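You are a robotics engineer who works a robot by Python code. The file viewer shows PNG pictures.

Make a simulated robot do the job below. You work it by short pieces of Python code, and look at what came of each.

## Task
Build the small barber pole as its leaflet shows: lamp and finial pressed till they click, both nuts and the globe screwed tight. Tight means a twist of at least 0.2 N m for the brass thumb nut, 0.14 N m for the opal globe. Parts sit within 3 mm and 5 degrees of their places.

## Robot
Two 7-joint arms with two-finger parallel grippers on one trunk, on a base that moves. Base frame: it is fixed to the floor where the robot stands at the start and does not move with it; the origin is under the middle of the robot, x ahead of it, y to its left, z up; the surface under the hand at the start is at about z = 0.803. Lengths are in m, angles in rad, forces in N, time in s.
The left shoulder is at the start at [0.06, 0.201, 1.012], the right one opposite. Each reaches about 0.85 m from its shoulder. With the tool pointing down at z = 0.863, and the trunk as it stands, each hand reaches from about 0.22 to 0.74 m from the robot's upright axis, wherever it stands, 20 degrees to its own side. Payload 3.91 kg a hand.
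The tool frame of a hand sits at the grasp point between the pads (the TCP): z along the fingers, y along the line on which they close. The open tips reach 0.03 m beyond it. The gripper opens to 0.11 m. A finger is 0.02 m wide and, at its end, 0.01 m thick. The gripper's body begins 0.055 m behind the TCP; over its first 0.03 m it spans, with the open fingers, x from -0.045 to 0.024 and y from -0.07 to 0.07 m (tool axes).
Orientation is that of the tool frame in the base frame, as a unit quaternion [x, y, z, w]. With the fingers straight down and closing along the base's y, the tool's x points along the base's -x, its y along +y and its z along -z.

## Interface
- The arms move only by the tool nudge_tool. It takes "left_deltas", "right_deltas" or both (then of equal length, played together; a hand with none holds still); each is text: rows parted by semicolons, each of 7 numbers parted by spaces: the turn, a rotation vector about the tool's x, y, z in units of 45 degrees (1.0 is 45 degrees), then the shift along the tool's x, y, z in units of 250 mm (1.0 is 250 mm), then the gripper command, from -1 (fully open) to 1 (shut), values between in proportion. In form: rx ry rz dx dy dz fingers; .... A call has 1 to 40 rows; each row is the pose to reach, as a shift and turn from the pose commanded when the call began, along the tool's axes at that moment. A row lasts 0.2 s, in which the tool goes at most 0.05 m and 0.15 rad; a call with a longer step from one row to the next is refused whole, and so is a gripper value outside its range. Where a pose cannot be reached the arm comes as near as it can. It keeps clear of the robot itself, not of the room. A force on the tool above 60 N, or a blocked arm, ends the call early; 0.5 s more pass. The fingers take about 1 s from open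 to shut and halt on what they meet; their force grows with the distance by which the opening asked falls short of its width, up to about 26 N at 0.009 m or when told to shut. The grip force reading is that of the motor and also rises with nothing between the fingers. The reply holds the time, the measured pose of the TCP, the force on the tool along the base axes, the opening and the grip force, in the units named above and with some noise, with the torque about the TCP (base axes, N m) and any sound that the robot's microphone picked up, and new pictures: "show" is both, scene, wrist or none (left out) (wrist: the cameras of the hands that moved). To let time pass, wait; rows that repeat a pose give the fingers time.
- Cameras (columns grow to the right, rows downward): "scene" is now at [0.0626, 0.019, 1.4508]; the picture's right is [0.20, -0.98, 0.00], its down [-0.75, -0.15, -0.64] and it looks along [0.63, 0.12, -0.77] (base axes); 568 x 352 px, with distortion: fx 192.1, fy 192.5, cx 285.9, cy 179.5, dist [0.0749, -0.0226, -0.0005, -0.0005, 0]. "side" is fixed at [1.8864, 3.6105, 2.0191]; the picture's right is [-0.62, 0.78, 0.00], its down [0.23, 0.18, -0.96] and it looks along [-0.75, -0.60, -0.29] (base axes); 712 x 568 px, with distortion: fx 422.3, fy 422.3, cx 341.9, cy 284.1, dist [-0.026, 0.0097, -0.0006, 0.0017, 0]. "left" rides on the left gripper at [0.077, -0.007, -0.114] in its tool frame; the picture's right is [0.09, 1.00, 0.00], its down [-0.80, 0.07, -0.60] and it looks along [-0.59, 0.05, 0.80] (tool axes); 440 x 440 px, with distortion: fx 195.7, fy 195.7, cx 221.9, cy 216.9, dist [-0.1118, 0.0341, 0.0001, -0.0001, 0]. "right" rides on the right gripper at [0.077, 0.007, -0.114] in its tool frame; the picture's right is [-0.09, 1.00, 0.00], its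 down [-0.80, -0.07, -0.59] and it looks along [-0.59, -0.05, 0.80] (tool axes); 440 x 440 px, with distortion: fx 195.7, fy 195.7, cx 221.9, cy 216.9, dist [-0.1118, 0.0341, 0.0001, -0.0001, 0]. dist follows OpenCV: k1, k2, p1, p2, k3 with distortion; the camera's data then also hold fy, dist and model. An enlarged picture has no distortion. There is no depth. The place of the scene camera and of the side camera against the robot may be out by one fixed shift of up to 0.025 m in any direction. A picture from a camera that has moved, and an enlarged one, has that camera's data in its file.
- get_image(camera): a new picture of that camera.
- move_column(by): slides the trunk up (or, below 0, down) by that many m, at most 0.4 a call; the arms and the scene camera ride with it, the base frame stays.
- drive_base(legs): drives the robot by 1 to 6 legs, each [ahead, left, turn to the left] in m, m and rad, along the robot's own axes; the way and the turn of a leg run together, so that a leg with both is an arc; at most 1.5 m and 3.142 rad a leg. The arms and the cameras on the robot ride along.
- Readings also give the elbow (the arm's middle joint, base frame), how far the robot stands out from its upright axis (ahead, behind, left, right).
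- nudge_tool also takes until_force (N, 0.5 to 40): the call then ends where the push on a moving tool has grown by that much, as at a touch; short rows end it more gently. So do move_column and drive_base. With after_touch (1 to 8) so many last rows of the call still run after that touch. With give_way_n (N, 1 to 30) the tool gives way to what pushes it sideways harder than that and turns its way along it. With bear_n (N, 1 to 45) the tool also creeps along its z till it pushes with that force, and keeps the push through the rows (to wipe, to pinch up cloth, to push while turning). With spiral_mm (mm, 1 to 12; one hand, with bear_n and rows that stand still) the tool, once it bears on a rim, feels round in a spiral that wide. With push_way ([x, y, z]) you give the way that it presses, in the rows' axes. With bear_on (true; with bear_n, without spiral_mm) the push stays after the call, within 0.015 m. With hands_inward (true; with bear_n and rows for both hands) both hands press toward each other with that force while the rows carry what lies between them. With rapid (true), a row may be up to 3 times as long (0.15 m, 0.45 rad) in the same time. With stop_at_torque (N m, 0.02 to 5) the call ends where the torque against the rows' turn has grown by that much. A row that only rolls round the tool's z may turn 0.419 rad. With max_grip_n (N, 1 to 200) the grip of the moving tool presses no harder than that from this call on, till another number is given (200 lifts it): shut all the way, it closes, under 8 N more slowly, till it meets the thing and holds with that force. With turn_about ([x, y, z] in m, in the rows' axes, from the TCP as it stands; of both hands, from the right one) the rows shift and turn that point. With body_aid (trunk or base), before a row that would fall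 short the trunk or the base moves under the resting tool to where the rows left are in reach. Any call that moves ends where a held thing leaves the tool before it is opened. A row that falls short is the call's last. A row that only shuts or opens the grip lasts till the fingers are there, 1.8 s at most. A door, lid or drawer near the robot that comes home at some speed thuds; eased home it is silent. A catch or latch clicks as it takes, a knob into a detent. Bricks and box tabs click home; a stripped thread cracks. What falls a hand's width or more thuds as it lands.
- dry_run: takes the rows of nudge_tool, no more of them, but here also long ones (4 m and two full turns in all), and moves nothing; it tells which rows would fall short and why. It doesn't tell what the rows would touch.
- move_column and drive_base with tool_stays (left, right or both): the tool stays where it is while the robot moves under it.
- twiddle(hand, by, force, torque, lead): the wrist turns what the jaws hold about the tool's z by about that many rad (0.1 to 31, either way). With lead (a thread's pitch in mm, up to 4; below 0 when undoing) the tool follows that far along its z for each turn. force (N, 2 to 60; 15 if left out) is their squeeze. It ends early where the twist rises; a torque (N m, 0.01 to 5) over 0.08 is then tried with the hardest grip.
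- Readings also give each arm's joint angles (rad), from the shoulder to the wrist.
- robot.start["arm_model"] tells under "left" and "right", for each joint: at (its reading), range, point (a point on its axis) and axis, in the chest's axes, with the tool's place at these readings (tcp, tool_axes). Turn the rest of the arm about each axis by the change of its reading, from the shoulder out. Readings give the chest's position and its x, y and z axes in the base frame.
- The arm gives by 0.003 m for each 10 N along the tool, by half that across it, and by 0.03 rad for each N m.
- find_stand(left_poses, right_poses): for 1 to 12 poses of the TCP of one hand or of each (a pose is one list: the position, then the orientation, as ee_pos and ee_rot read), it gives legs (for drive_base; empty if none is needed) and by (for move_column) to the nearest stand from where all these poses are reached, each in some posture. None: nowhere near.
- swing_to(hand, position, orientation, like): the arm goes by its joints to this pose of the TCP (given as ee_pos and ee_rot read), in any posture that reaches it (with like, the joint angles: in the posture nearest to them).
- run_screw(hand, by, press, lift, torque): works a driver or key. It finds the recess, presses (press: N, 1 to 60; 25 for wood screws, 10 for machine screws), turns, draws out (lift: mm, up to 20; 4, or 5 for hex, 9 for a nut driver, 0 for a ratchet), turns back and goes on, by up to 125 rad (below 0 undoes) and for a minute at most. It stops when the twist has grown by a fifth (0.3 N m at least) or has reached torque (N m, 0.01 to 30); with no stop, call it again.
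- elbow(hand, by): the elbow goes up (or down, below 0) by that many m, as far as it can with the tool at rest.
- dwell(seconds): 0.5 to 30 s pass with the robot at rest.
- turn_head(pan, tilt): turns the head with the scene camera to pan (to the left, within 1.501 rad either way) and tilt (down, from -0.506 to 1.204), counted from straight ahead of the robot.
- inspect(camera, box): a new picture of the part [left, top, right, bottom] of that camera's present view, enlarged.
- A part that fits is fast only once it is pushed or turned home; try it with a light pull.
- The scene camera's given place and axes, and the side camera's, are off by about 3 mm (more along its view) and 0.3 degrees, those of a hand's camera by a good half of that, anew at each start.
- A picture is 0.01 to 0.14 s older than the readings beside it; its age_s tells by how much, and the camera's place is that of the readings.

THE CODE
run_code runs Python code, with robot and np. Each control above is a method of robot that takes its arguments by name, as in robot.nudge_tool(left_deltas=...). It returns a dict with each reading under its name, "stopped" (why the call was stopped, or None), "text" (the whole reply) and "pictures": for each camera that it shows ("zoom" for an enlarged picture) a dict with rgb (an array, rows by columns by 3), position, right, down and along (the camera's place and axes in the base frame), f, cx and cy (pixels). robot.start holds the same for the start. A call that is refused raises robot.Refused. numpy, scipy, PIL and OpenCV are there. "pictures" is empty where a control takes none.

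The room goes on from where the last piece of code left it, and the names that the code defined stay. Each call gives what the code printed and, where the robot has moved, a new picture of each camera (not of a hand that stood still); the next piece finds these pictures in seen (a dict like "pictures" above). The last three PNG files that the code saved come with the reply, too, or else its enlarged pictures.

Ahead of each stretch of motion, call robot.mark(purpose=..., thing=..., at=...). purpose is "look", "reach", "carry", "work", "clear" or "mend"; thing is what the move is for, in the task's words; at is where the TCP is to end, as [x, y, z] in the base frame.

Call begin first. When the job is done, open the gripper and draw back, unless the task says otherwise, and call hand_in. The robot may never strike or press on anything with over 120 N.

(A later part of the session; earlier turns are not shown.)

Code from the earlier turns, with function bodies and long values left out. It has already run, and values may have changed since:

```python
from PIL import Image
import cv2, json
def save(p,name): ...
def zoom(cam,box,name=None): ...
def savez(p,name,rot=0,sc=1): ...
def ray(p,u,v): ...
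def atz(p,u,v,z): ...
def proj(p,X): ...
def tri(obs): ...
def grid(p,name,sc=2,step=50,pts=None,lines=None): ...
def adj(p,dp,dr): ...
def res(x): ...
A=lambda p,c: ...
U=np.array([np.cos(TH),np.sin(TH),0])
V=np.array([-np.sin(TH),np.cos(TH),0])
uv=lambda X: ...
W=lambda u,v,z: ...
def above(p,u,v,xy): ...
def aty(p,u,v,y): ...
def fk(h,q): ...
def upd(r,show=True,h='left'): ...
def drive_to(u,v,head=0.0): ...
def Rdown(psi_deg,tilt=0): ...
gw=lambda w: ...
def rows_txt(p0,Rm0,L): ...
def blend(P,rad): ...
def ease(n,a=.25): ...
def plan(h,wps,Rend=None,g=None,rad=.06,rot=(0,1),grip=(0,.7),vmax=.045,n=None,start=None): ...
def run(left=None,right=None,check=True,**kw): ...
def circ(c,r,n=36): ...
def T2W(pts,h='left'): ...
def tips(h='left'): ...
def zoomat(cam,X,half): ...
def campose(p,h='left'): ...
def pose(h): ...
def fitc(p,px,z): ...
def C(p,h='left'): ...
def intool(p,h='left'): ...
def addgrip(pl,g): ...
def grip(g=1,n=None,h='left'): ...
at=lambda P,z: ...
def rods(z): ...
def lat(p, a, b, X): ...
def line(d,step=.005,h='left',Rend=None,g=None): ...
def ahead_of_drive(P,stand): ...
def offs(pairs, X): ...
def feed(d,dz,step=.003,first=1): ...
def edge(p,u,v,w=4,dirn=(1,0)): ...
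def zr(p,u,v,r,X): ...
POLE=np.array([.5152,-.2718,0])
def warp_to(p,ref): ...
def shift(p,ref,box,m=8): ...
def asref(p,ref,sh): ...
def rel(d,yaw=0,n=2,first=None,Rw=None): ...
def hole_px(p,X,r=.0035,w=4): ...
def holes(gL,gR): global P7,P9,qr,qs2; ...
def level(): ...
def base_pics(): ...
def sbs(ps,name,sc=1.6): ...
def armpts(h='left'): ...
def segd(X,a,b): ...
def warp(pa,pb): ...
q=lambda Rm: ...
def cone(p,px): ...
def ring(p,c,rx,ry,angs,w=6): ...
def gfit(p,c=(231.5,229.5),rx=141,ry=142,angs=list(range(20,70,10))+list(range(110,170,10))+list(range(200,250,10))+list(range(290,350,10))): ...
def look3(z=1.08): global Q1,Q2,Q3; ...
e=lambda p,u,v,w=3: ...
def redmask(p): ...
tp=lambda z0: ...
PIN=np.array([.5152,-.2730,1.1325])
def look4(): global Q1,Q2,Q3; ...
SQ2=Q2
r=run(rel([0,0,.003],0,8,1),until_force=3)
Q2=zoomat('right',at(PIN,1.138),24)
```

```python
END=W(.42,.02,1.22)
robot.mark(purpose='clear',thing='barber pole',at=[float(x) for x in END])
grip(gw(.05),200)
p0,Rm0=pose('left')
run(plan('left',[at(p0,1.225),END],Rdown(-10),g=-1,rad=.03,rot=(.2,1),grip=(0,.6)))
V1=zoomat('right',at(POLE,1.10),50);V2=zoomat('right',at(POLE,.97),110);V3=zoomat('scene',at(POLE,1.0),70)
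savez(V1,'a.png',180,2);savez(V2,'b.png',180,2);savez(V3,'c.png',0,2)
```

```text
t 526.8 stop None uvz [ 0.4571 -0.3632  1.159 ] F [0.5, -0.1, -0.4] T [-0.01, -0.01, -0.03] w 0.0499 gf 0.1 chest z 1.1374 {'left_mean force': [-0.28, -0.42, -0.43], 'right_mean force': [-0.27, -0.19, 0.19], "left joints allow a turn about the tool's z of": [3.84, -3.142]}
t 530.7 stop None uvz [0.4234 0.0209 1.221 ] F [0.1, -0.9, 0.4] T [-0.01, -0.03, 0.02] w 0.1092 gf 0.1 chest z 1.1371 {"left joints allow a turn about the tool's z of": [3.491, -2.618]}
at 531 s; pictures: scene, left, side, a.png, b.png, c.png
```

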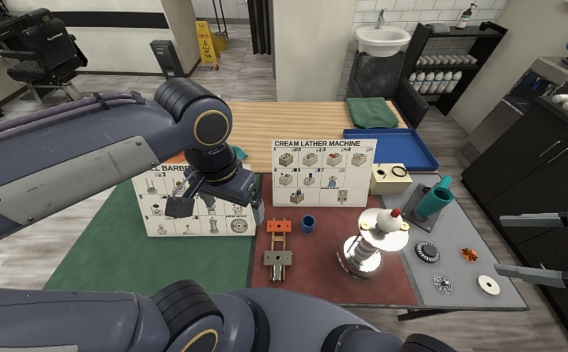

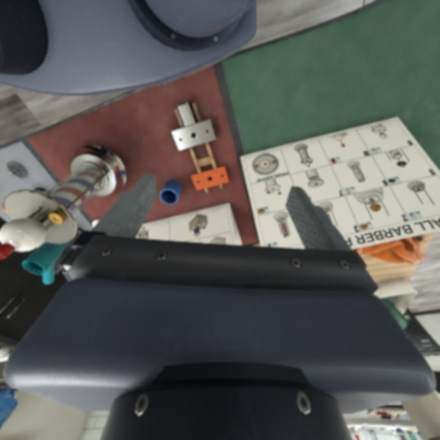

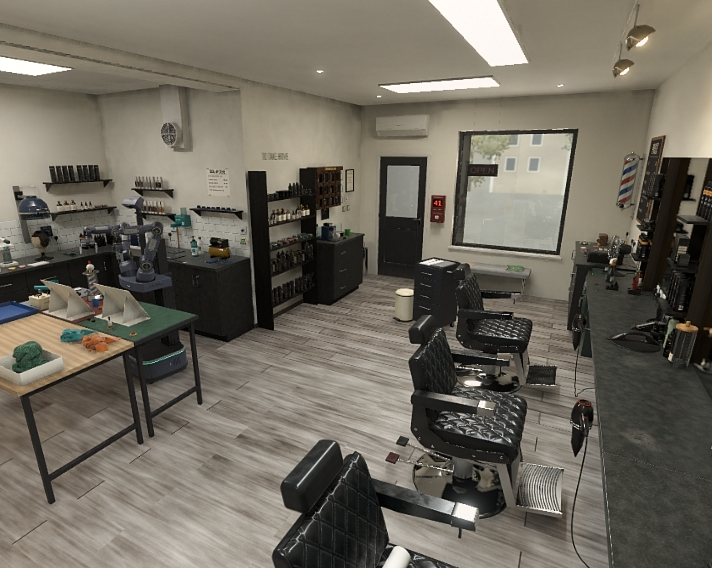

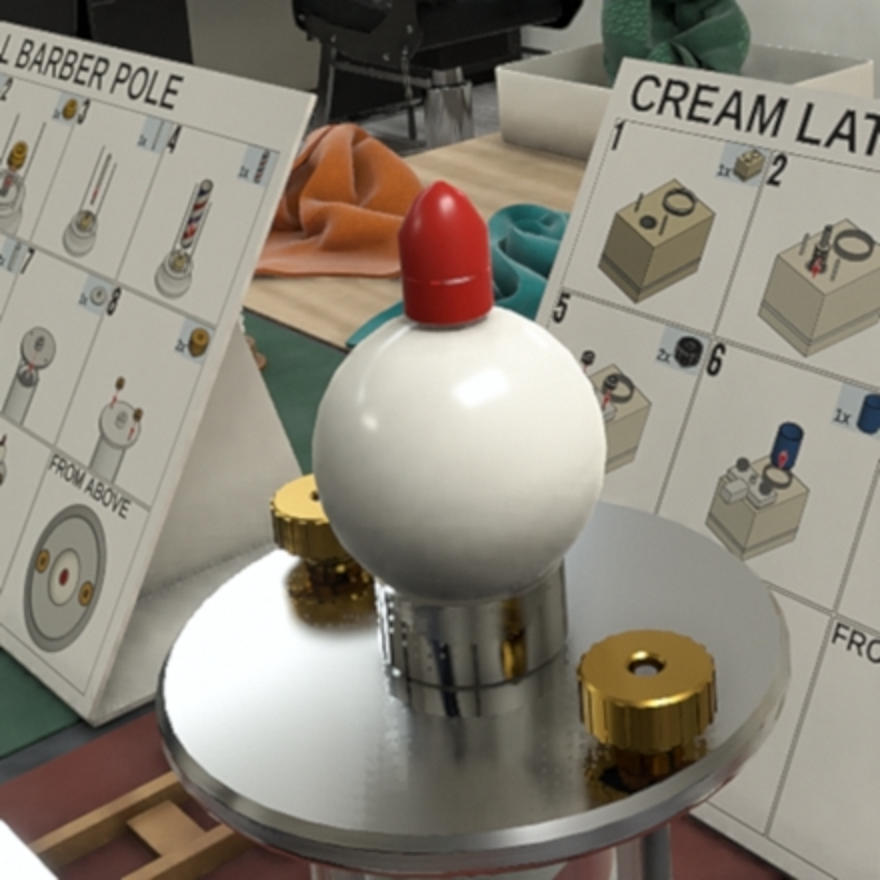

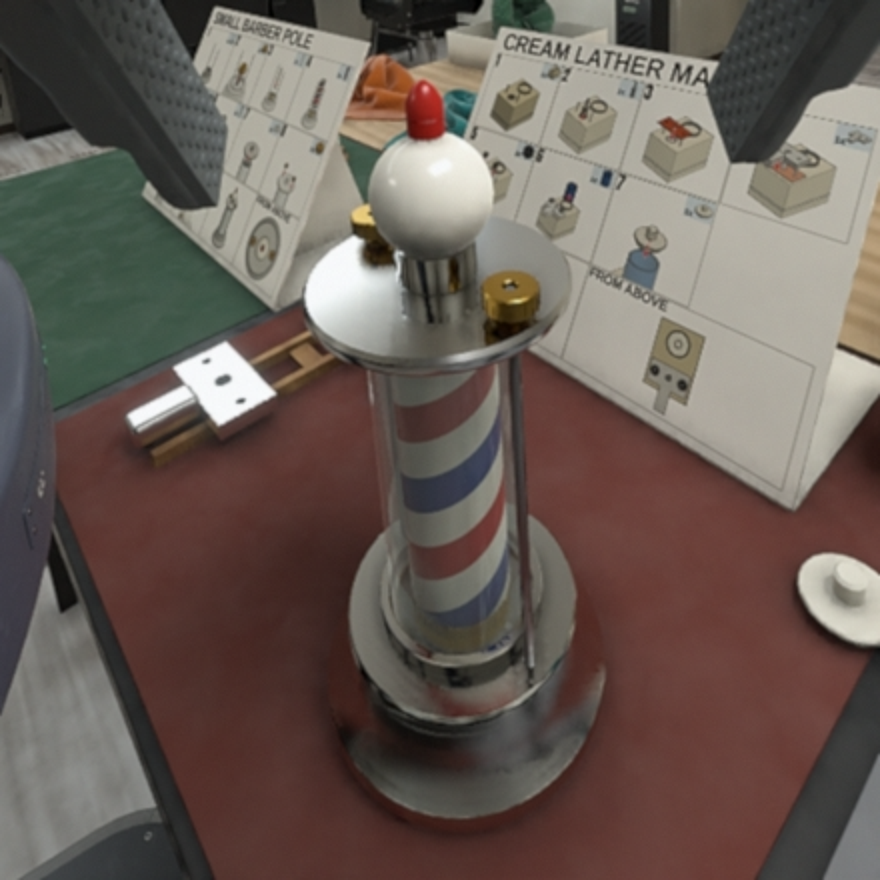

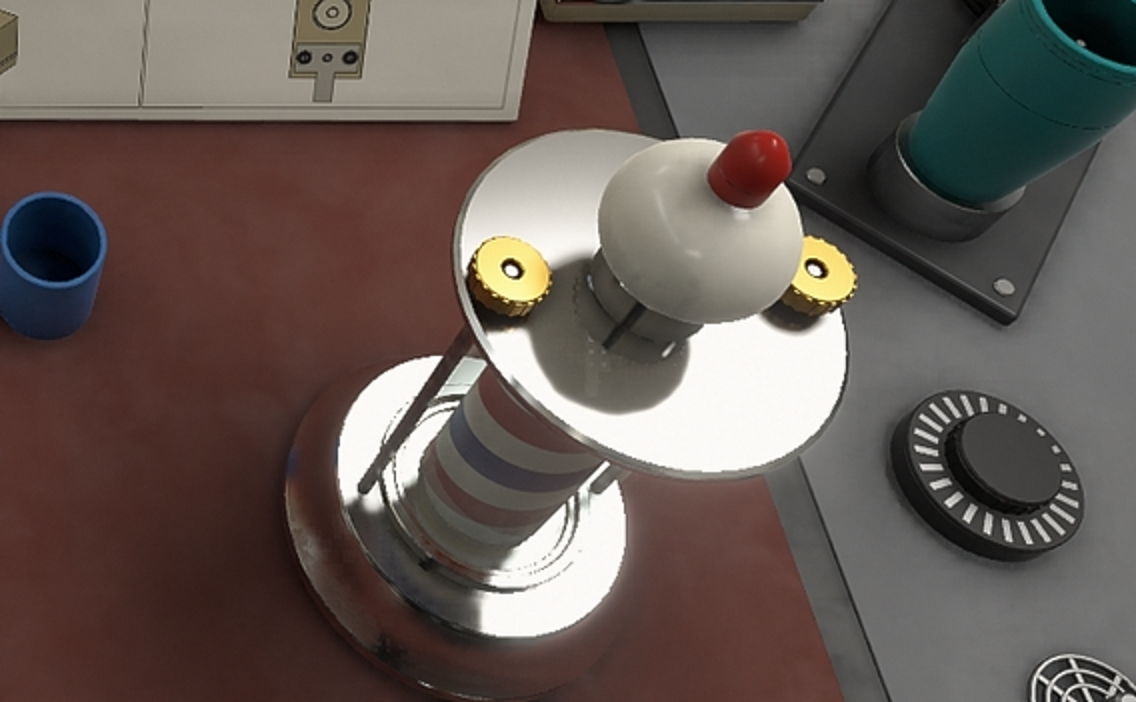

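```python
for h_ in('left','right'):
    T_=np.array(tips(h_));print(h_,'tips to pole axis',np.linalg.norm(T_[:,:2]-POLE[:2],axis=1).min(),T_[:,2].min())
s0=robot.start['pictures'];print(s0.keys())
def ortho(p,z=.805):
    uu,vv=np.meshgrid(np.arange(1.15,.25,-.0015),np.arange(.8,-.95,-.0015),indexing='ij')
    P_=uu.reshape(-1,1)*U+vv.reshape(-1,1)*V+np.array([0,0,z]);q_=proj(p,P_).reshape(uu.shape+(2,)).astype(np.float32)
    return cv2.remap(np.asarray(p['rgb']).astype(np.uint8),q_[...,0],q_[...,1],cv2.INTER_CUBIC)
sn=robot.get_image(camera='scene')['pictures']['scene']
Image.fromarray(np.vstack([ortho(A(s0['scene'],0)),ortho(A(sn,0))])).save('a.png')
sd=robot.get_image(camera='side')['pictures']['side']
if 'side' in s0: Image.fromarray(np.vstack([cv2.resize(np.asarray(k['rgb'])[250:390,0:210].astype(np.uint8),None,fx=4,fy=4,interpolation=cv2.INTER_CUBIC) for k in(s0['side'],sd)])).save('b.png')
savez(zoomat('side',at(POLE,.99),30),'c.png',0,1.5)
```

```text
left tips to pole axis 0.33118768023838924 1.191171955436702
right tips to pole axis 0.16390435451777802 1.1758207928333118
dict_keys(['scene', 'right', 'left', 'side'])
at 531 s; pictures: a.png, b.png, c.png
```

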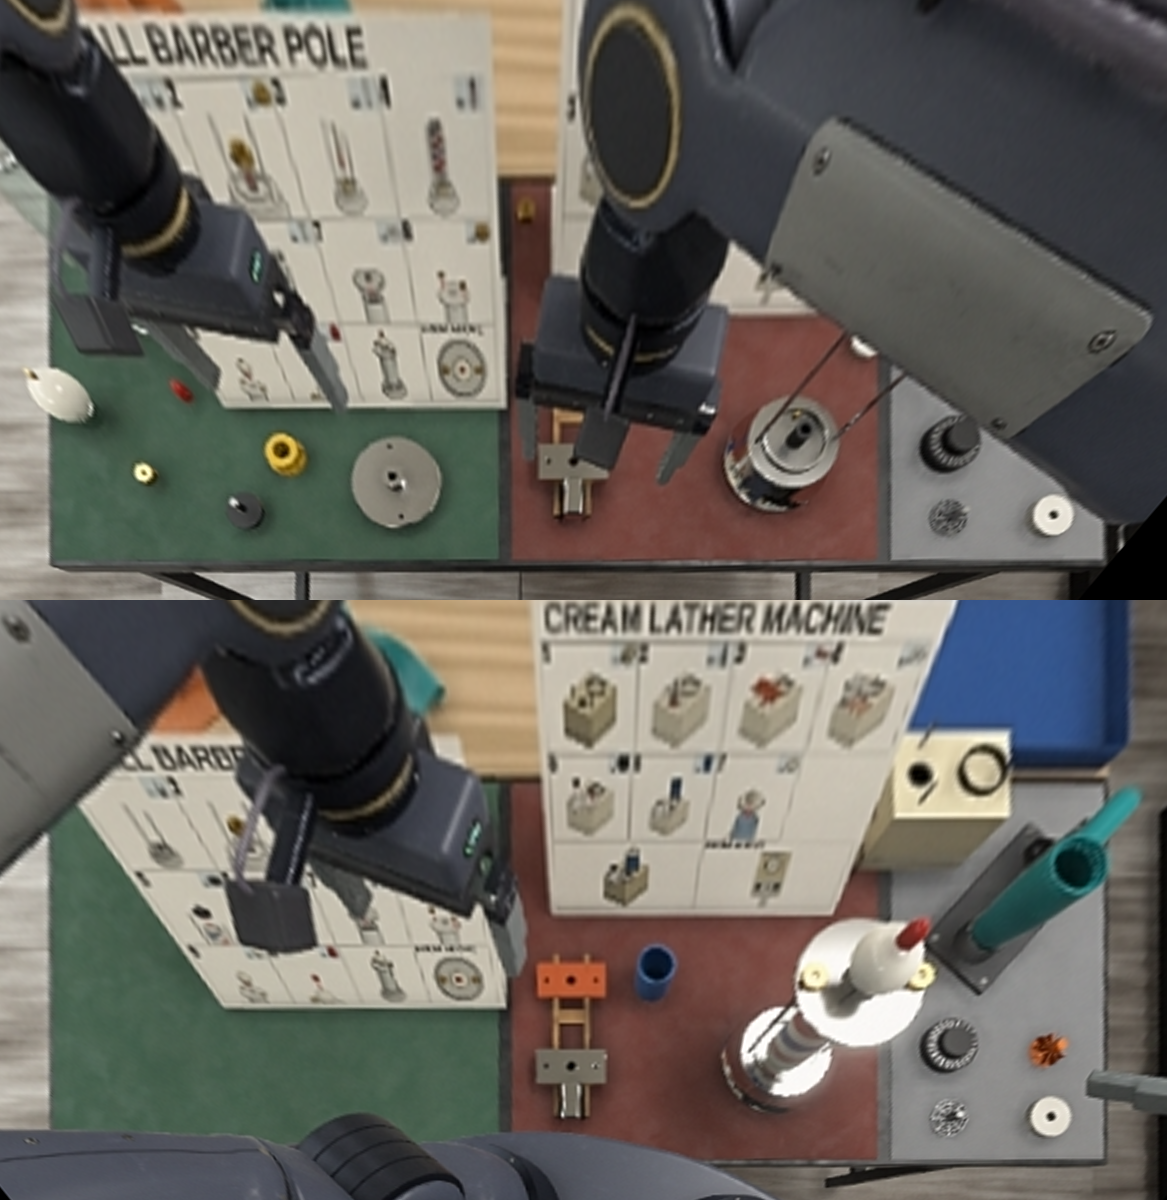

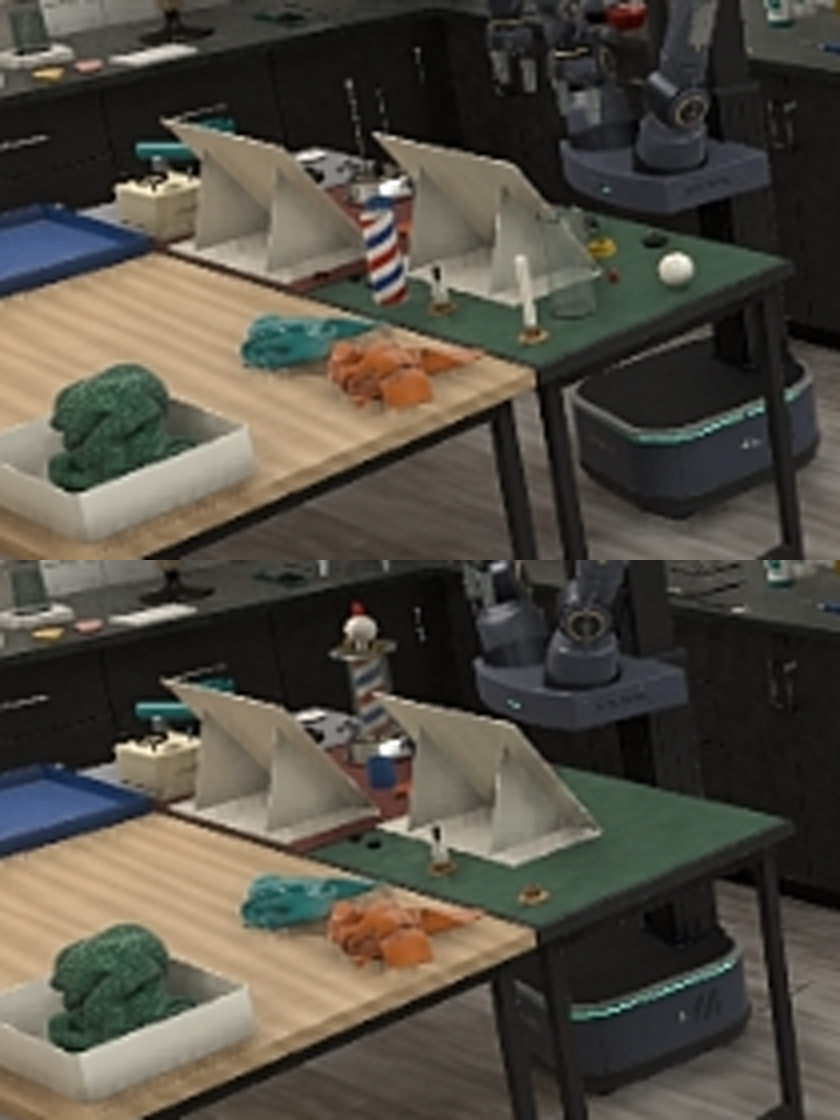

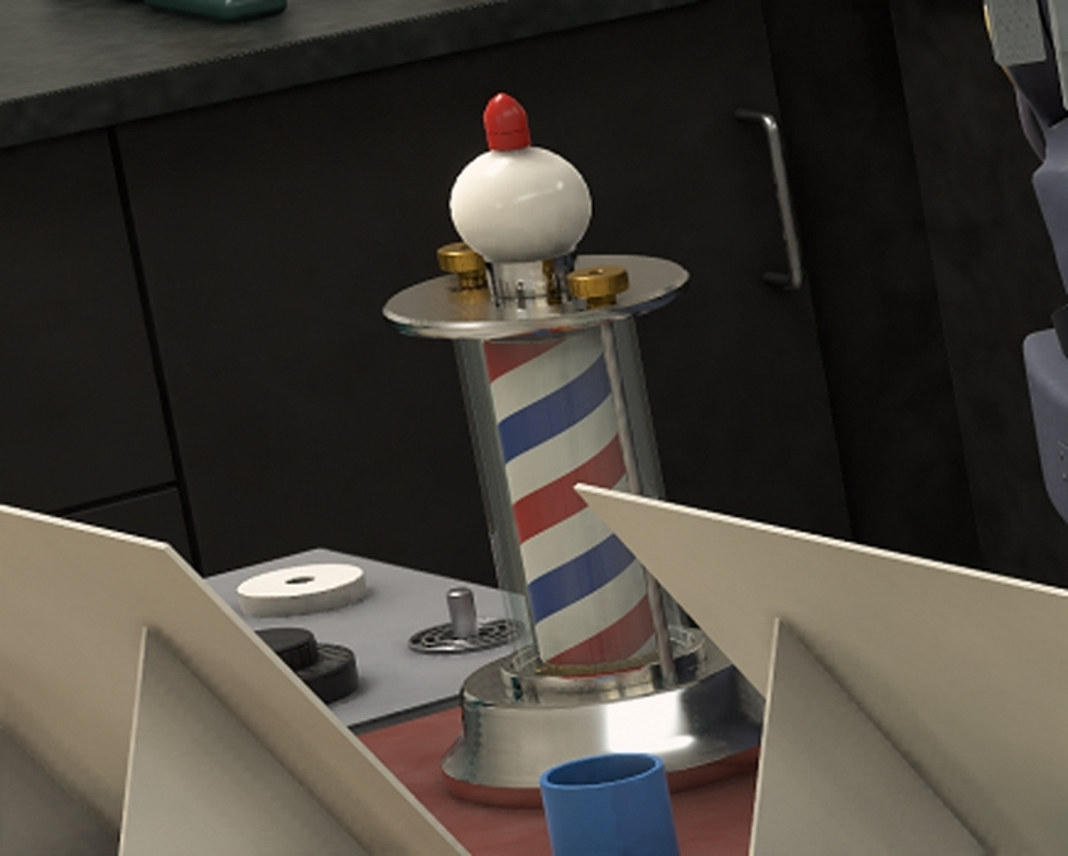

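Request:
hand_in()

```text
Handed in.
```

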